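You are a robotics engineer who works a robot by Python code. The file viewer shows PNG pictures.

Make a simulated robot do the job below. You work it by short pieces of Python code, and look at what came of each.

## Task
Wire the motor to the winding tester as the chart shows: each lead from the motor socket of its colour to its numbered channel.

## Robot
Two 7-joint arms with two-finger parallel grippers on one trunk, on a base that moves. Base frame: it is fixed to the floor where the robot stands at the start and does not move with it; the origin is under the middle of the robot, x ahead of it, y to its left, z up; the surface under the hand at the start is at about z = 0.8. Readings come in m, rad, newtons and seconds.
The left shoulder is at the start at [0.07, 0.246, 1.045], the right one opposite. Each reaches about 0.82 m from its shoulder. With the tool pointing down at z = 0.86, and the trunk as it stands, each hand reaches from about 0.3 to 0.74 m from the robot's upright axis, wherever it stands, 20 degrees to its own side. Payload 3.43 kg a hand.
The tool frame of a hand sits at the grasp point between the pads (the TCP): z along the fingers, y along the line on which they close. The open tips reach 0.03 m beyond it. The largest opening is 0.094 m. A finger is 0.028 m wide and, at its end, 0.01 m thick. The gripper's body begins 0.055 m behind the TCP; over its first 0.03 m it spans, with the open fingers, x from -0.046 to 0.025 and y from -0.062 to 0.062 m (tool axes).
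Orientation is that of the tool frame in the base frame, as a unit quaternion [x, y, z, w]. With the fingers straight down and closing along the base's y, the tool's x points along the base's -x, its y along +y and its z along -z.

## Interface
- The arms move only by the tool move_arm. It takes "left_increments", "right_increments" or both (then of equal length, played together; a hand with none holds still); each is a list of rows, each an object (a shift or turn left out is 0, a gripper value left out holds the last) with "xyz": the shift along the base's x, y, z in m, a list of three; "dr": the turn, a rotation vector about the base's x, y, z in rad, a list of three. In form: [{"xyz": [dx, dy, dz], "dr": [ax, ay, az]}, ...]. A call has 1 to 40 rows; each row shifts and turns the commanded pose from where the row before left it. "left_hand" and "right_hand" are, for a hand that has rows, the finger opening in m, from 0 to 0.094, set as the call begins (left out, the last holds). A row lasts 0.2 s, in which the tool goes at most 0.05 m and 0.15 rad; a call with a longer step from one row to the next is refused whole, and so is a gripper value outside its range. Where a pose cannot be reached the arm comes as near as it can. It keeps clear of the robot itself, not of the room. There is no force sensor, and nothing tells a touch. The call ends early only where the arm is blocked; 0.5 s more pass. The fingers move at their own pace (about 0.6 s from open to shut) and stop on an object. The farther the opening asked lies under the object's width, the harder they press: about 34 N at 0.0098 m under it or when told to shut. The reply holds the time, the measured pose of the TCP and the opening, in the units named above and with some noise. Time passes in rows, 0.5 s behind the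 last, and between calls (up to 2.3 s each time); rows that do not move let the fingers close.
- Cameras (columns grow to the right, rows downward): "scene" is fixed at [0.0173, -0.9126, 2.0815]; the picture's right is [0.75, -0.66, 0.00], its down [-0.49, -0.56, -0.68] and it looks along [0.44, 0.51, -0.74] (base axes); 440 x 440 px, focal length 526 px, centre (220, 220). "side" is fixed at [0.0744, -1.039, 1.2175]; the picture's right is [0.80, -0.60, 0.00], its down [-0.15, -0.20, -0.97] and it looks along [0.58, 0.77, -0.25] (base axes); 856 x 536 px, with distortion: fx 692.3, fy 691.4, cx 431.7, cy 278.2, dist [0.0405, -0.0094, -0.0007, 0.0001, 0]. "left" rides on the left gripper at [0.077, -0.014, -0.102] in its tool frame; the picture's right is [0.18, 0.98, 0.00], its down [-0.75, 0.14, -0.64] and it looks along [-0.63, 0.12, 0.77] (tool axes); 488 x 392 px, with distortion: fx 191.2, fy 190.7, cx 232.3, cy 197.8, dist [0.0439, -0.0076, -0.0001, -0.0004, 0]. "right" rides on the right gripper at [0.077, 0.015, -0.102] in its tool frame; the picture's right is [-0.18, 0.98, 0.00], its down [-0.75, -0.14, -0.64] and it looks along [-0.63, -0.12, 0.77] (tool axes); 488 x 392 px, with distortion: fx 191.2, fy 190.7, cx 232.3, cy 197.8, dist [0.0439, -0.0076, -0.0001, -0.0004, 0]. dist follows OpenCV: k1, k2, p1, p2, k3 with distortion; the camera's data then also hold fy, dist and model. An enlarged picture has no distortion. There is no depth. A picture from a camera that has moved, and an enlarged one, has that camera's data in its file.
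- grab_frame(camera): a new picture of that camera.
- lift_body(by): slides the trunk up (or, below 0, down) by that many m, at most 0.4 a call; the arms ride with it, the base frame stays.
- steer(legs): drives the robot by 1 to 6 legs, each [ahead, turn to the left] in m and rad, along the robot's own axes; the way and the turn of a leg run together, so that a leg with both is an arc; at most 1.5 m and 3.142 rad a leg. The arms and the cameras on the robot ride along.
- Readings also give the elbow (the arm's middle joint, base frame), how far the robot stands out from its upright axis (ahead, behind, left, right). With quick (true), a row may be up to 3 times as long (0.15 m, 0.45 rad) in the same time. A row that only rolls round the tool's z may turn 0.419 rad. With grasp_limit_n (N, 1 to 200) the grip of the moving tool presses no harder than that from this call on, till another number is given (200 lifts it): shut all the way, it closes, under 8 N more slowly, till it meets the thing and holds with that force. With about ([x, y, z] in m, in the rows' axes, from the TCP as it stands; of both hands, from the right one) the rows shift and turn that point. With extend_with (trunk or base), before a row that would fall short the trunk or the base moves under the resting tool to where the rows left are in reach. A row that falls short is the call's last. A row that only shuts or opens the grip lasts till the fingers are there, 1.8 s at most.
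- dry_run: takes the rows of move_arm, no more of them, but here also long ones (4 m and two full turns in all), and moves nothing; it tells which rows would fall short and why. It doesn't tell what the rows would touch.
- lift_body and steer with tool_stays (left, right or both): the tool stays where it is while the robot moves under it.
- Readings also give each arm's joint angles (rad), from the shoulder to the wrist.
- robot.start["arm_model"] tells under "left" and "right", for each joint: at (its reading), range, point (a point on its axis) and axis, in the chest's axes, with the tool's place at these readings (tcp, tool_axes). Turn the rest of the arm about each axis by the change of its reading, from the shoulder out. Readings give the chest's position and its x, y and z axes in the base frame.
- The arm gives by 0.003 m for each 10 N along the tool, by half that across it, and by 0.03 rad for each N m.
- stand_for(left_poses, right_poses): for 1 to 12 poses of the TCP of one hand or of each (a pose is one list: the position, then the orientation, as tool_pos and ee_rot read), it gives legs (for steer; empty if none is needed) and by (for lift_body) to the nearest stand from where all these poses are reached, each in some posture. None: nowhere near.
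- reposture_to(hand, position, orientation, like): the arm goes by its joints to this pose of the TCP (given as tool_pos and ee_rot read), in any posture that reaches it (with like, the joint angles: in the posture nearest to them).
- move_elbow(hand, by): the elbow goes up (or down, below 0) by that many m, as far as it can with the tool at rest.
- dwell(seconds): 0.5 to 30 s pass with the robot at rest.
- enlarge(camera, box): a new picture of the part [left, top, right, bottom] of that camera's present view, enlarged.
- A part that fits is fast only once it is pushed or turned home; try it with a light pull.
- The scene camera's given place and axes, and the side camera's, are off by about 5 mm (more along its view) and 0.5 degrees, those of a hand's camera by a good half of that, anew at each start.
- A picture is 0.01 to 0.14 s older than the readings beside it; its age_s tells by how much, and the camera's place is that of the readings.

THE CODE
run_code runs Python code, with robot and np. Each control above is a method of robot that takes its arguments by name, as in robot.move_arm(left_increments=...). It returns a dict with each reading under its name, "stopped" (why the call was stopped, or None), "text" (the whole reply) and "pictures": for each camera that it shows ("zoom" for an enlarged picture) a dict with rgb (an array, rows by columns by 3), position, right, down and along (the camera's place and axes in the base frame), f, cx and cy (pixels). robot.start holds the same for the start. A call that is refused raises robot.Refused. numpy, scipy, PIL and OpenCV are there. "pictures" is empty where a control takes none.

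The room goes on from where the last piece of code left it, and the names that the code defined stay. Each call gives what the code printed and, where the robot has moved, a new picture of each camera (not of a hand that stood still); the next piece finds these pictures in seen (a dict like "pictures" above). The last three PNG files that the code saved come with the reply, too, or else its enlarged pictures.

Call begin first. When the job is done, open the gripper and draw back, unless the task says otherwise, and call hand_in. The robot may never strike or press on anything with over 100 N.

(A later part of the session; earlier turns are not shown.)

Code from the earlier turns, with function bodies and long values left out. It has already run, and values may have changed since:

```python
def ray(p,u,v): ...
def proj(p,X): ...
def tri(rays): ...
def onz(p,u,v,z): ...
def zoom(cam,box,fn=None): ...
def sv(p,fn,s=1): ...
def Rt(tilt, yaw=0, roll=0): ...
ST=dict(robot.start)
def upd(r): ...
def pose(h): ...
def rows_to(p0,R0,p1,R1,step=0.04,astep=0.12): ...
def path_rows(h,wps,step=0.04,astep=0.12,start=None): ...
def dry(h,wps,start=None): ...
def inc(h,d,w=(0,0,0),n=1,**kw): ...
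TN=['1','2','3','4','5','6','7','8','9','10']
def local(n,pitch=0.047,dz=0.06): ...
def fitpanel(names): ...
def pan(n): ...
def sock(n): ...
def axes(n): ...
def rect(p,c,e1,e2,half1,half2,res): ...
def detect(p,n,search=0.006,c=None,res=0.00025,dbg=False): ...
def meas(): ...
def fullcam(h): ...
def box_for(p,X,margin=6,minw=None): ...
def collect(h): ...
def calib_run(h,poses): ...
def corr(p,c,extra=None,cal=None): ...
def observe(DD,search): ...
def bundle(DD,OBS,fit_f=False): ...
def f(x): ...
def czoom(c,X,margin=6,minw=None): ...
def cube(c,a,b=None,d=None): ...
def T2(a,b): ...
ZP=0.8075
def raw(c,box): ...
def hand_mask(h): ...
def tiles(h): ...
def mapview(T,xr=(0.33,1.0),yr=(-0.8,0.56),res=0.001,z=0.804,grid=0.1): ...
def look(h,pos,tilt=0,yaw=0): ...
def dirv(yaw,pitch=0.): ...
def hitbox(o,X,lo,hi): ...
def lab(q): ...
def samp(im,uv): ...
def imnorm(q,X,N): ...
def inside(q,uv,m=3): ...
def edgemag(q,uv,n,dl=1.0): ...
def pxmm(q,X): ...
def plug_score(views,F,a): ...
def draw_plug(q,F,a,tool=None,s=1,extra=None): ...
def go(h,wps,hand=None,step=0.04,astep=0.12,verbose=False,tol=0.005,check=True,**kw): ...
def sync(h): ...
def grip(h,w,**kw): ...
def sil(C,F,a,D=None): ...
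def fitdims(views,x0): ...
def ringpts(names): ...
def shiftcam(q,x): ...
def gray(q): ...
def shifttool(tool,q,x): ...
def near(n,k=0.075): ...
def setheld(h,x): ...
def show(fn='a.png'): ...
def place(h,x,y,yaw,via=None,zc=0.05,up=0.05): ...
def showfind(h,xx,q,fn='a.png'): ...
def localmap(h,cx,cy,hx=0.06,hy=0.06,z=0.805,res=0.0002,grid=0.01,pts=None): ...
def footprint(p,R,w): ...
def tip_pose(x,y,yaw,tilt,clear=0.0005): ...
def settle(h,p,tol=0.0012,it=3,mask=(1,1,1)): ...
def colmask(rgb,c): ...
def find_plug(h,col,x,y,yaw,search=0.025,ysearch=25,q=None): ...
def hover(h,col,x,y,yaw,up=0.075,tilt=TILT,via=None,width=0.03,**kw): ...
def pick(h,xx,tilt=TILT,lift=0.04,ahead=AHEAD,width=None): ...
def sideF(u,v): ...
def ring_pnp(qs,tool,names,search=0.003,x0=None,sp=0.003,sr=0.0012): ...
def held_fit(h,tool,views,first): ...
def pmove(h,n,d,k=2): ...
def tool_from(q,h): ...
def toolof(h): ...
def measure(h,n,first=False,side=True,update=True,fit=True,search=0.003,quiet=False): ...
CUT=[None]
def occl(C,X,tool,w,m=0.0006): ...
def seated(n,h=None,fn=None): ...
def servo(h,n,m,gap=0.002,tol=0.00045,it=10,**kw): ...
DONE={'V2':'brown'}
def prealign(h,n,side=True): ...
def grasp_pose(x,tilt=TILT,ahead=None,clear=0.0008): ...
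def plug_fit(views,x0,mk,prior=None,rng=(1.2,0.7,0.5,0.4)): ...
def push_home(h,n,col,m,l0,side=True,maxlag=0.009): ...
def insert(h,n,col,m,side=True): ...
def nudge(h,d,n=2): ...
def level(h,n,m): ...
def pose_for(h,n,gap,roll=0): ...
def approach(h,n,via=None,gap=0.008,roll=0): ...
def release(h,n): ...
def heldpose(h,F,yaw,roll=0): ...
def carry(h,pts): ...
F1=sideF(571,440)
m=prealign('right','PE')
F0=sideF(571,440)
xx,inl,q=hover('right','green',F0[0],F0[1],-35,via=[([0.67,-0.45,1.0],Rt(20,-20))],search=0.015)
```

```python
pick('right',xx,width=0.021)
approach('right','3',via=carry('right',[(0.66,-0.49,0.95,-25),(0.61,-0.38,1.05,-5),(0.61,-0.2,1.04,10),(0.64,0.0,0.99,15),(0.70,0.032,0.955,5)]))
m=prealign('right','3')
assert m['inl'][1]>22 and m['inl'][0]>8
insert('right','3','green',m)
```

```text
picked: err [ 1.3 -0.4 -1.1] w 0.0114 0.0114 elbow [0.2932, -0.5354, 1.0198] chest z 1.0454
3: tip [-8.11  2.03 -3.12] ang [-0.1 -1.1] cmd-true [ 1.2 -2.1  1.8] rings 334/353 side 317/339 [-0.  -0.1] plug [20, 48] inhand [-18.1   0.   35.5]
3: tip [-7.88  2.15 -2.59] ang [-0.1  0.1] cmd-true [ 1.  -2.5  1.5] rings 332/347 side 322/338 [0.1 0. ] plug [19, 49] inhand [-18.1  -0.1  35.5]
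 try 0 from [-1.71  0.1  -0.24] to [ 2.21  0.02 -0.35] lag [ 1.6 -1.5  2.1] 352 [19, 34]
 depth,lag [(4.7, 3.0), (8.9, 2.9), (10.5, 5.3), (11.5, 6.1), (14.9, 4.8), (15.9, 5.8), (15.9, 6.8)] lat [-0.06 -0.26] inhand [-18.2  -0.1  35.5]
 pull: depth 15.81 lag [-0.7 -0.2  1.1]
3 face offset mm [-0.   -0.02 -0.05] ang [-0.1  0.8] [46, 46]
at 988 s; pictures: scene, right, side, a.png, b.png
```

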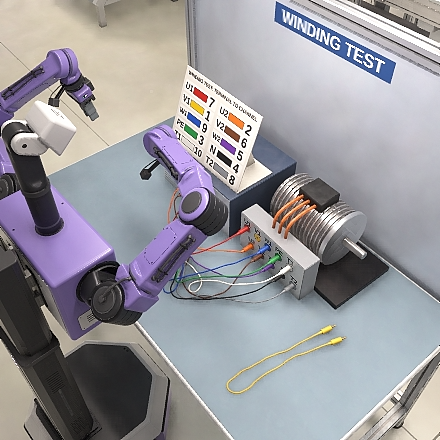

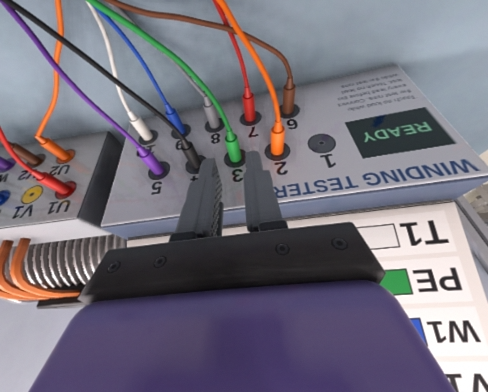

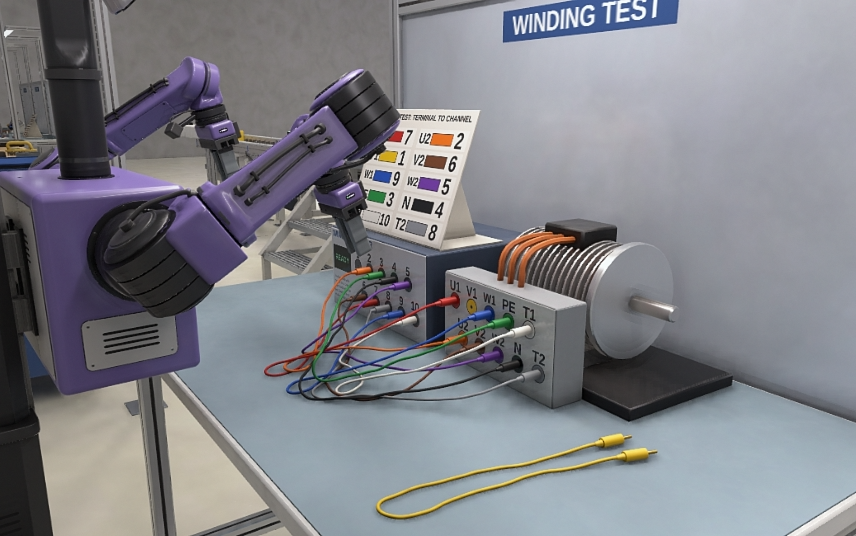

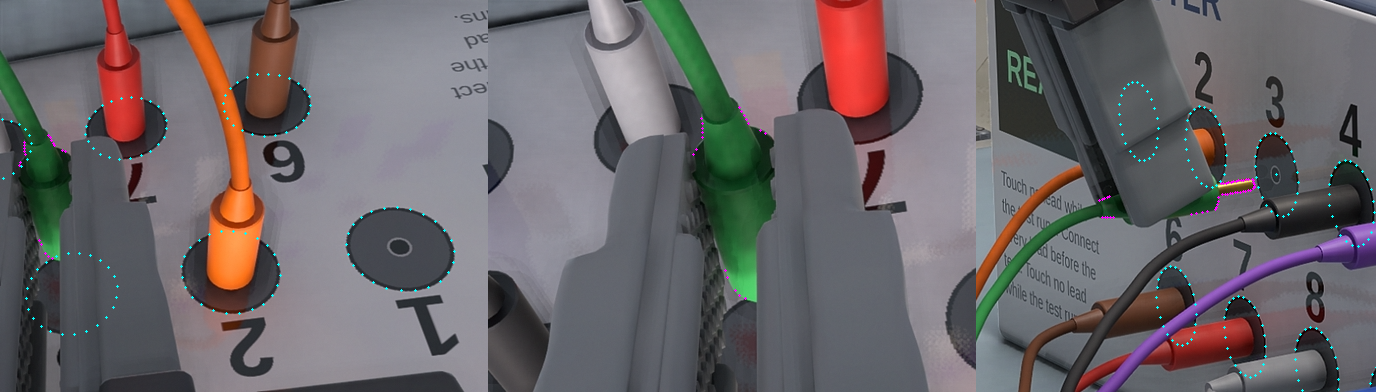

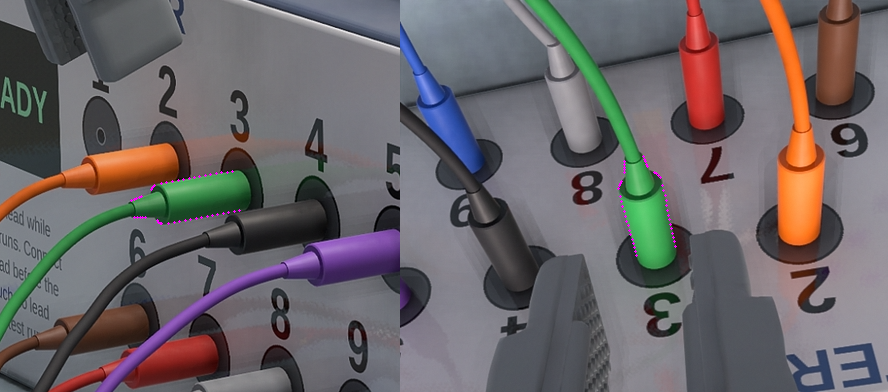

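```python
F0=sideF(623,439);print(F0)
xx,inl,q=hover('right','yellow',F0[0],F0[1],-15,via=[([0.66,-0.05,1.03],Rt(20,0)),([0.66,-0.5,1.02],Rt(20,-15))],search=0.012);assert inl>50
assert np.linalg.norm(xx[:2]-F0[:2])<0.012
pick('right',xx,width=0.024)
approach('right','V1',via=carry('right',[(0.68,-0.52,0.95,-12),(0.66,-0.36,1.0,0),(0.67,-0.24,0.98,5),(0.70,-0.232,0.95,0)]))
m=prealign('right','V1')
assert m['inl'][1]>22 and m['inl'][0]>8
insert('right','V1','yellow',m)
```

```text
[ 0.7478 -0.5475  0.8075]
yellow plug [ 0.7482 -0.547 ] -14.3 inl 90
picked: err [ 0.1 -1.7 -1.5] w 0.0115 0.0115 elbow [0.325, -0.5338, 1.0462] chest z 1.0436
V1: tip [-10.64   2.67  -1.63] ang [0.3 0.8] cmd-true [ 1.5 -2.4  1.9] rings 212/223 side 288/308 [0.1 0.1] plug [19, 36] inhand [-16.7   0.1  33.8]
V1: tip [-10.53   2.34  -1.14] ang [-0.3  0. ] cmd-true [ 1.3 -2.3  1.5] rings 189/201 side 280/312 [0.1 0.1] plug [19, 36] inhand [-16.6   0.1  33.7]
 try 0 from [-2.22 -0.09  0.12] to [ 2.14 -0.4   0.11] lag [ 1.4 -1.3  1.8] 244 [19, 23]
 depth,lag [(5.2, 2.4), (9.6, 1.9), (10.9, 4.4), (11.5, 5.4), (14.1, 4.1), (15.8, 3.7), (15.8, 4.5)] lat [ 0.03 -0.34] inhand [-14.3   0.1  33. ]
 pull: depth 15.6 lag [-0.6 -0.6  1.1]
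V1 face offset mm [-0.15  0.09 -0.22] ang [-0.3  1.1] [46, 46]
at 1028 s; pictures: scene, right, side, a.png, b.png
```

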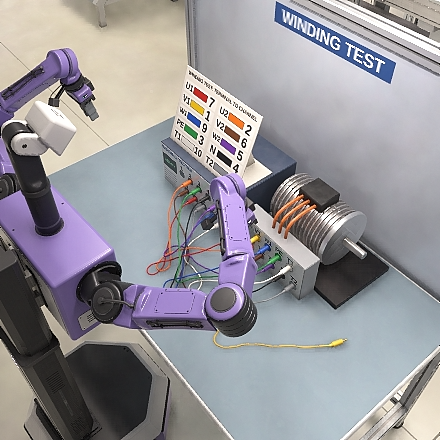

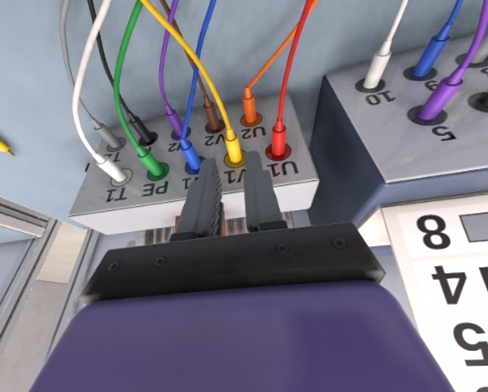

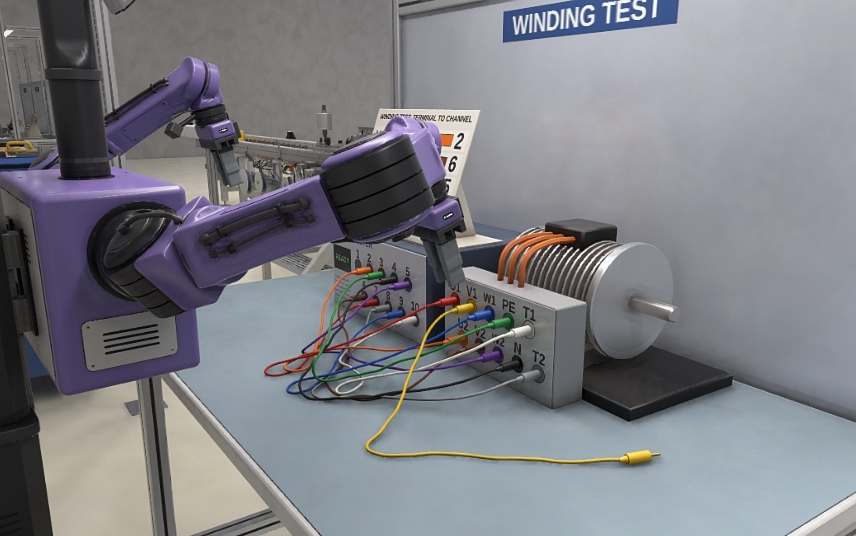

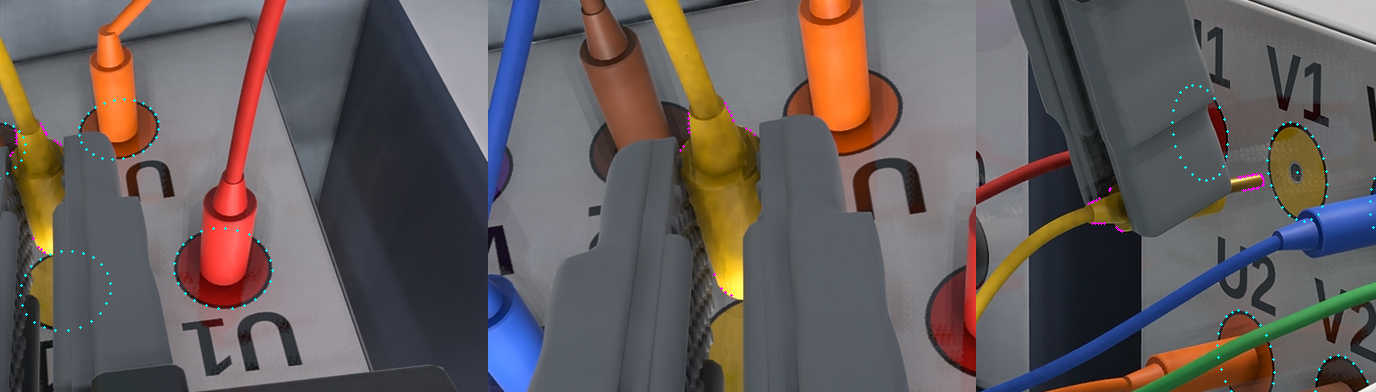

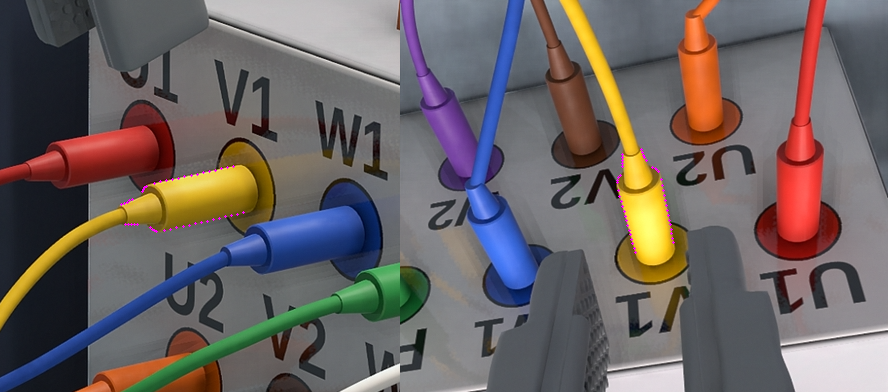

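```python
F0=sideF(651,455);print(F0)
xx,inl,q=hover('right','yellow',F0[0],F0[1],-15,via=[([0.67,-0.3,1.03],Rt(20,0)),([0.67,-0.55,1.02],Rt(20,-15))],search=0.02);assert inl>50
pick('right',xx,width=0.026)
approach('right','1',via=carry('right',[(0.68,-0.56,0.95,-15),(0.61,-0.40,1.05,-5),(0.61,-0.2,1.06,10),(0.63,0.06,1.0,15),(0.70,0.125,0.955,5)]))
m=prealign('right','1')
assert m['inl'][1]>22 and m['inl'][0]>8
insert('right','1','yellow',m)
```

```text
[ 0.7415 -0.5937  0.8075]
yellow plug [ 0.7364 -0.5941] -20.4 inl 82
picked: err [ 0.5  0.2 -1.9] w 0.0113 0.0113 elbow [0.3134, -0.5369, 1.0411] chest z 1.0441
1: tip [-7.6   0.96 -1.46] ang [-0.1 -0.5] cmd-true [ 1.1 -1.1  0.5] rings 133/147 side 189/207 [-0.1 -0. ] plug [18, 45] inhand [-19.1  -0.   35.2]
1: tip [-7.62  0.96 -1.34] ang [-0.1 -0.5] cmd-true [ 1.1 -1.1  0.5] rings 129/144 side 191/207 [ 0. -0.] plug [18, 44] inhand [-19.1  -0.   35.2]
 try 0 from [-2.22 -0.05 -0.44] to [ 1.99 -0.16 -0.52] lag [ 1.4 -0.8  1.1] 134 [18, 37]
 depth,lag [(4.4, 2.9), (8.5, 3.0), (10.3, 5.0), (11.3, 6.0), (14.4, 4.9), (15.8, 5.4), (15.8, 6.6)] lat [0.13 0.36] inhand [-19.4   0.   34.8]
 pull: depth 15.81 lag [-0.8 -0.1  0.7]
1 face offset mm [-0.08  0.16  0.08] ang [-0.3  0.2] [43, 45]
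at 1066 s; pictures: scene, right, side, a.png, b.png
```

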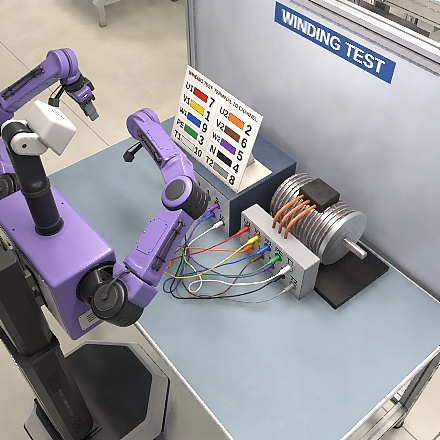

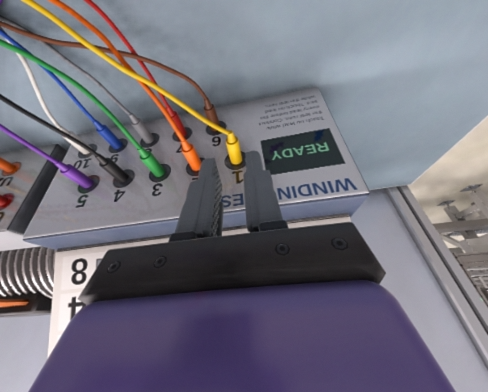

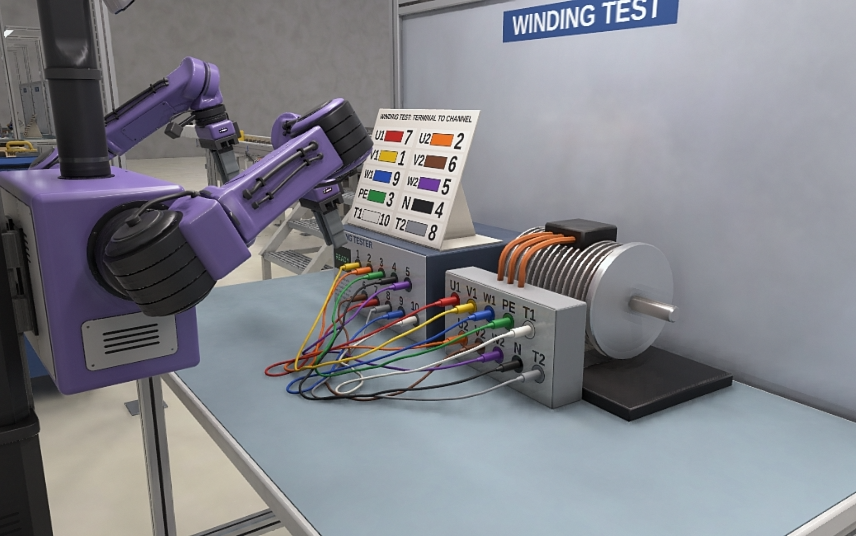

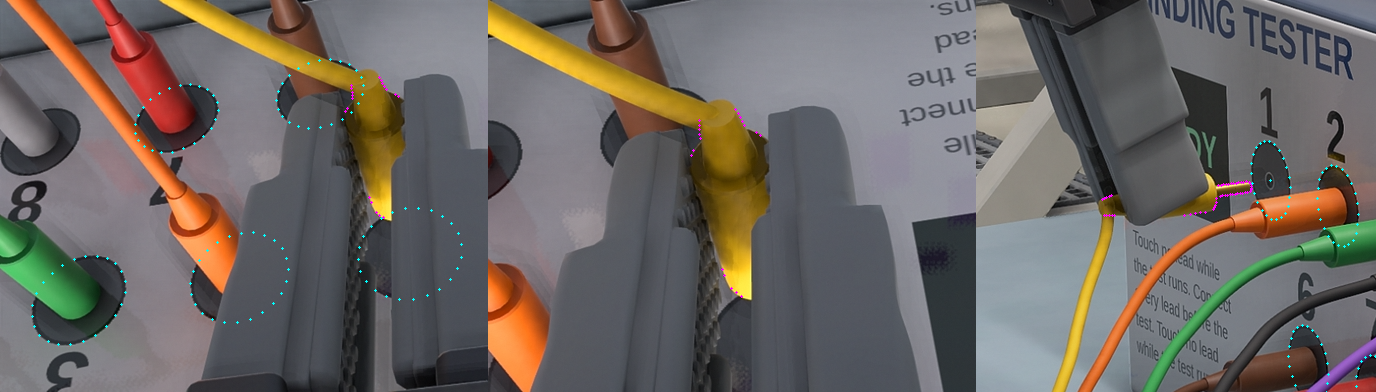

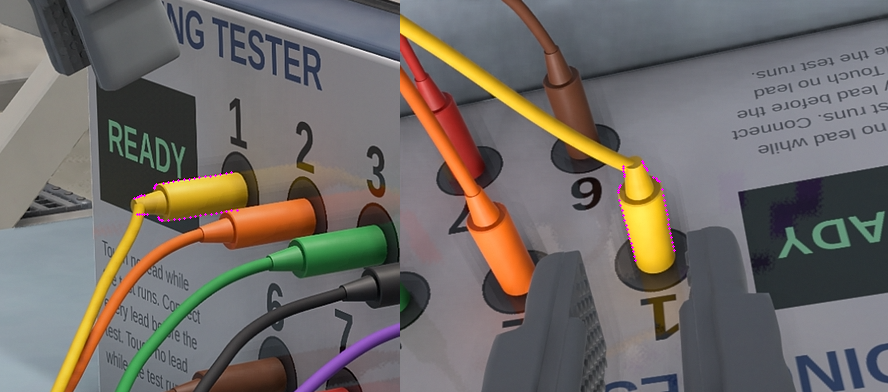

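```python
go('right',[([0.68,0.04,1.01],Rt(12,0))],hand=0.094);upd(robot.dwell(seconds=1))
for n in['1','2','3','6','7','8']: seated(n,'right')
ta=czoom('right',np.vstack([cube(sock(n)-[0.02,0,0],0.03,0.02,0.02) for n in TN]))
go('right',[([0.68,-0.04,1.01],Rt(12,0))]);upd(robot.dwell(seconds=1))
for n in['4','5','9','10']: seated(n,'right')
go('right',[([0.68,-0.24,1.01],Rt(12,0))]);upd(robot.dwell(seconds=1))
for n in['U1','V1','W1','U2','V2']: seated(n,'right')
go('right',[([0.68,-0.35,1.01],Rt(12,0))]);upd(robot.dwell(seconds=1))
for n in['PE','T1','W2','N','T2']: seated(n,'right')
go('right',[([0.62,-0.38,1.25],Rt(10,0))]);go('left',[([0.60,0.40,1.18],Rt(10,0))],hand=0.094);upd(robot.dwell(seconds=3))
sv(zoom('side',[325,245,445,335]),'a.png');sv(zoom('side',[425,275,570,395]),'b.png');sv(ta,'c.png',2);print(DONE)
```

```text
1 face offset mm [0.29 0.05 0.14] ang [-0.5  0.4] [43, 9]
2 face offset mm [ 0.17 -0.07 -0.04] ang [0.1 0.6] [46, 46]
3 face offset mm [ 0.11 -0.02 -0.03] ang [0.1 0.6] [46, 46]
6 face offset mm [ 0.08 -0.15  0.01] ang [0.6 0.5] [42, 34]
7 face offset mm [ 0.18 -0.04  0.02] ang [0.1 0.4] [40, 46]
8 face offset mm [ 0.27 -0.01  0.05] ang [-0.   0.3] [45, 33]
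4 face offset mm [-10.29  -0.07  -0.34] ang [ 0.2 -0.5] [33, 26]
5 face offset mm [ 0.08 -0.1  -0.03] ang [0.  0.2] [46, 46]
9 face offset mm [ 0.15 -0.02  0.05] ang [-0.   0.2] [46, 46]
10 face offset mm [-0.11  0.06 -0.08] ang [-0.   0.4] [40, 31]
U1 face offset mm [ 0.08  0.2  -0.06] ang [-0.3  0.5] [46, 46]
V1 face offset mm [-0.14  0.07 -0.13] ang [-0.3  0.8] [46, 46]
W1 face offset mm [-0.04 -0.02  0.04] ang [-0.3  0.4] [46, 45]
U2 face offset mm [0.11 0.14 0.05] ang [0.  0.1] [43, 44]
V2 face offset mm [-10.35   0.14   0.26] ang [1.  2.5] [29, 25]
PE face offset mm [-0.01  0.15 -0.06] ang [-0.1  0.2] [46, 46]
T1 face offset mm [-0.18  0.07 -0.03] ang [-0.3  0.5] [42, 39]
W2 face offset mm [0.17 0.2  0.03] ang [-0.1  0.1] [46, 46]
N face offset mm [0.11 0.03 0.01] ang [-0.2  0.1] [44, 44]
T2 face offset mm [0.26 0.05 0.1 ] ang [0.1 0.3] [32, 42]
{'V2': 'brown', 'T2': 'grey', 'N': 'black', 'W2': 'purple', '10': 'white', 'T1': 'white', '7': 'red', '8': 'grey', '6': 'brown', '9': 'blue', 'W1': 'blue', '2': 'orange', 'U2': 'orange', 'U1': 'red', '5': 'purple', '4': 'black', 'PE': 'green', '3': 'green', 'V1': 'yellow', '1': 'yellow'}
at 1081 s; pictures: scene, right, left, side, a.png, b.png, c.png
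```

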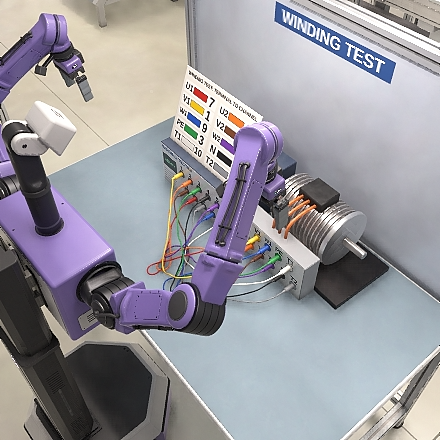

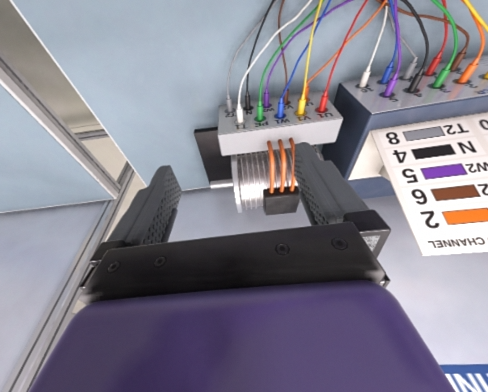

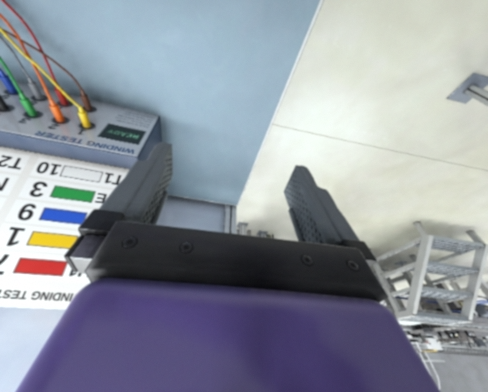

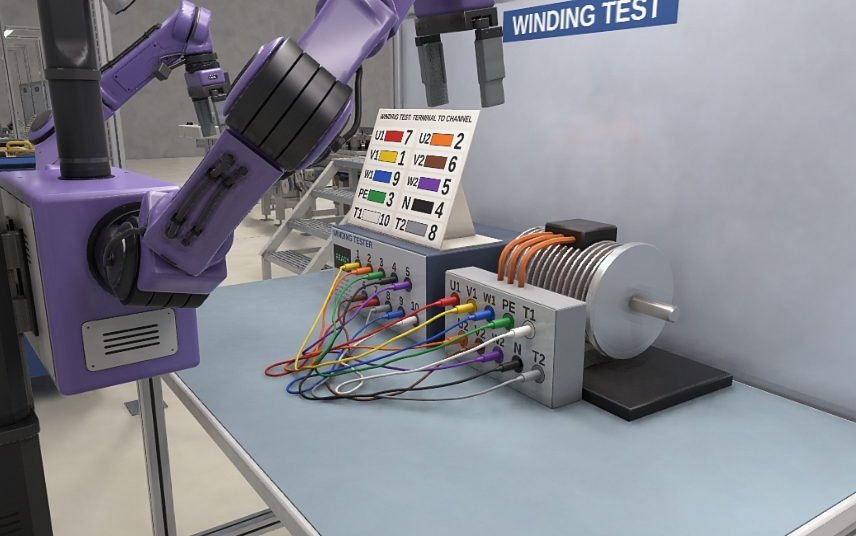

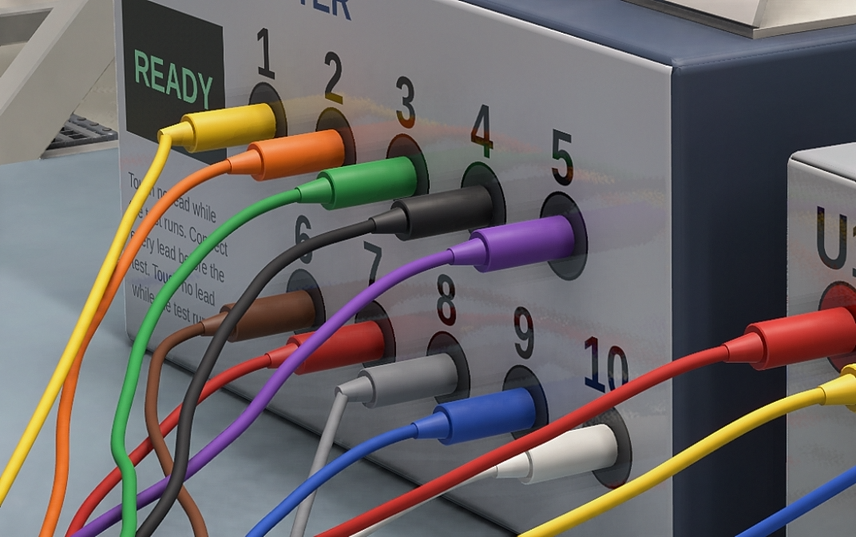

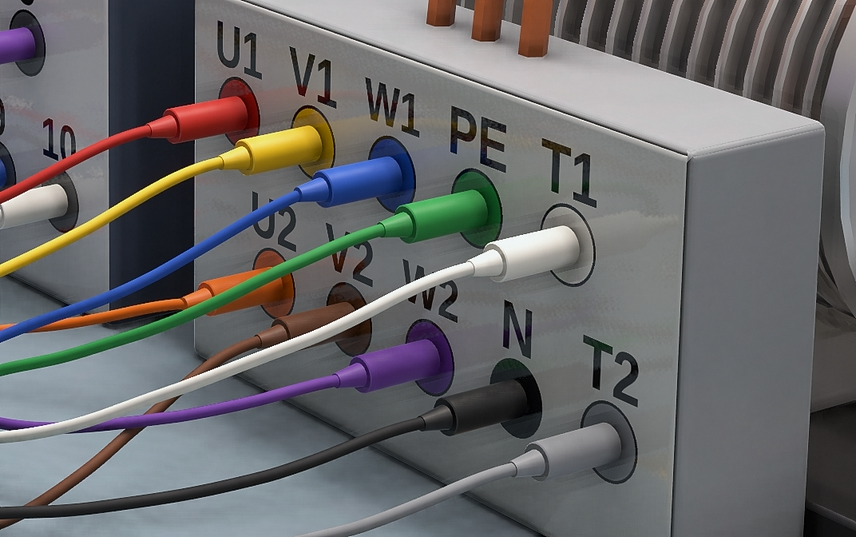

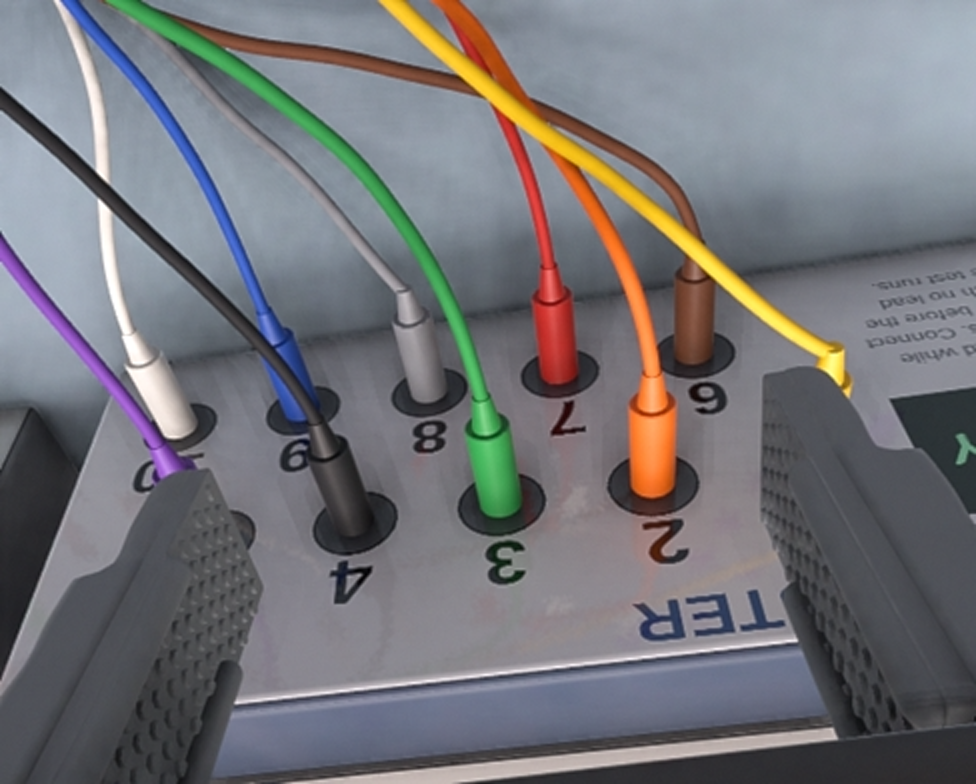

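```python
ims=[]
for n,y in(('V2',-0.25),('4',-0.005)):
    go('right',[([0.66,y,1.08],Rt(12,0)),([0.685,y,1.0],Rt(12,0))]);upd(robot.dwell(seconds=1))
    nx,ny,nz=axes(n);c=sock(n);CUT[0]=n;tool=toolof('right')
    q1=czoom('right',np.array([c+ny*a+nz*b-nx*d for a in(-0.062,0.062) for b in(-0.016,0.016) for d in(0,0.055)]),2)
    xc,ni,nt=ring_pnp([q1],tool,near(n,0.1),0.002,sp=0.0015);q1=shiftcam(q1,xc);tool=tool_from(q1,'right')
    q2=czoom('side',np.vstack([cube(c,0.016),cube(c-nx*0.05,0.01)]));V=[(q2,tool),(q1,tool)]
    mk=lambda x:(c+nx*x[0]+ny*x[1]+nz*x[2],dirv(pan(n)[3]+x[3],x[4]))
    for d in(0,-0.0103):
        x,inl=plug_fit(V,np.r_[d,0,0,0,0],mk,prior=lambda x:x[1:]/[0.0004,0.0004,0.03,0.03],rng=(0.9,0.6,0.4));print(n,d,np.round(x[:3]*1000,2),inl)
    ex=sil(q1['position'],c-nx*0.0103,nx)[0][-18:]
    im=draw_plug(q1,c,nx,tool,2,ex);u,v=(proj(q1,c-nx*0.02)[0]*2).astype(int);u=np.clip(u-250,0,im.shape[1]-500);v=np.clip(v-250,0,im.shape[0]-500);ims.append(im[v:v+500,u:u+500])
    go('right',[([0.66,y,1.08],Rt(12,0))])
CUT[0]=None
go('right',[([0.60,-0.38,1.22],Rt(10,0))]);upd(robot.dwell(seconds=2))
sv(np.hstack(ims),'a.png');print(ST['left_grip_width'],ST['right_grip_width'])
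```

```text
V2 0 [0.16 0.05 0.11] [38, 46]
V2 -0.0103 [-7.07  0.09  0.38] [30, 27]
4 0 [-0.04 -0.08 -0.02] [43, 42]
4 -0.0103 [-10.64  -0.19  -0.3 ] [34, 22]
0.0937 0.094
at 1095 s; pictures: scene, right, side, a.png
```

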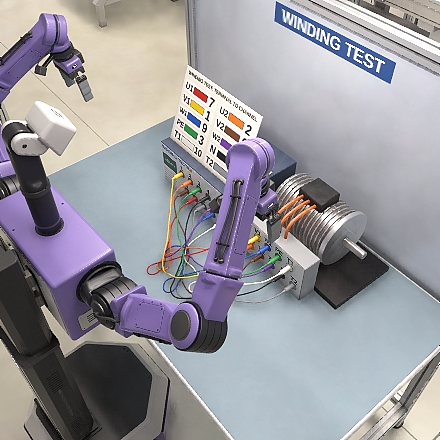

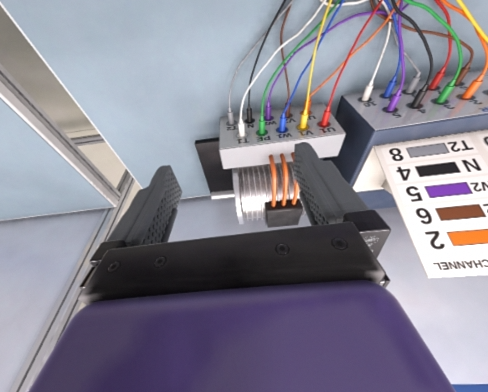

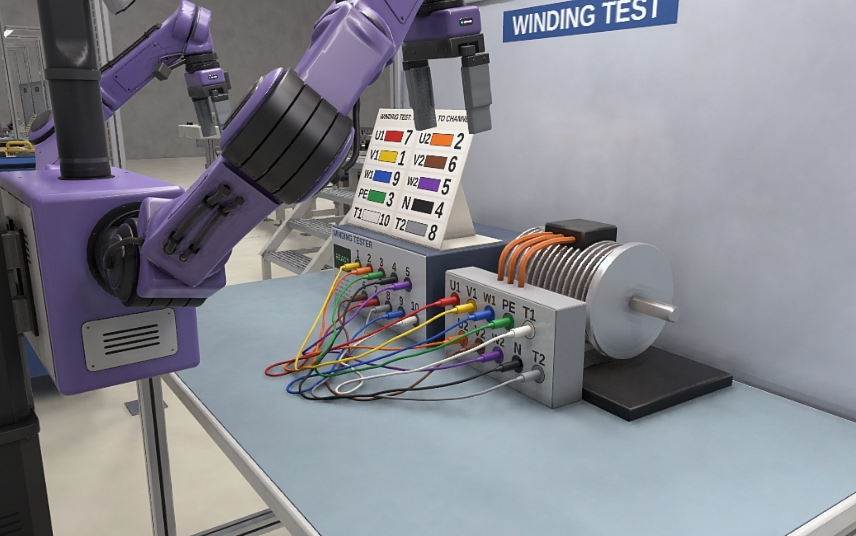

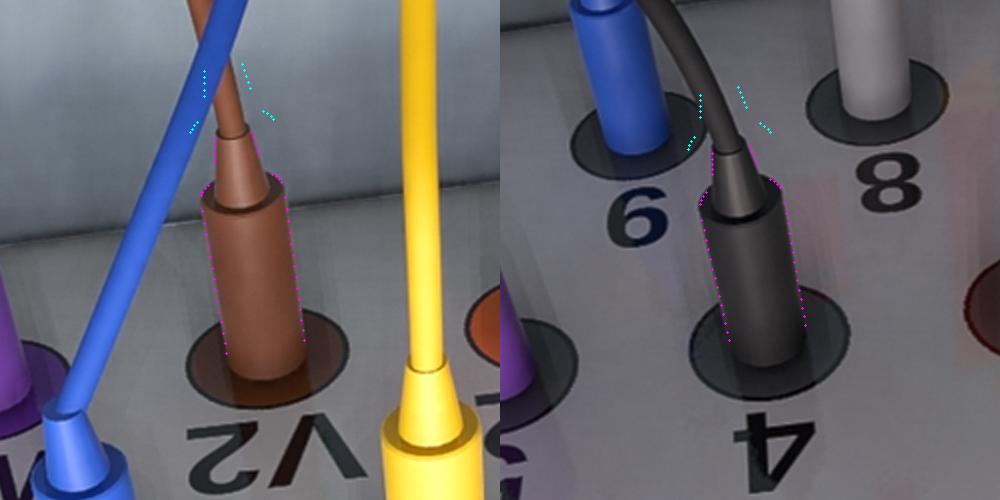

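Request:
hand_in()

```text
Handed in.
```

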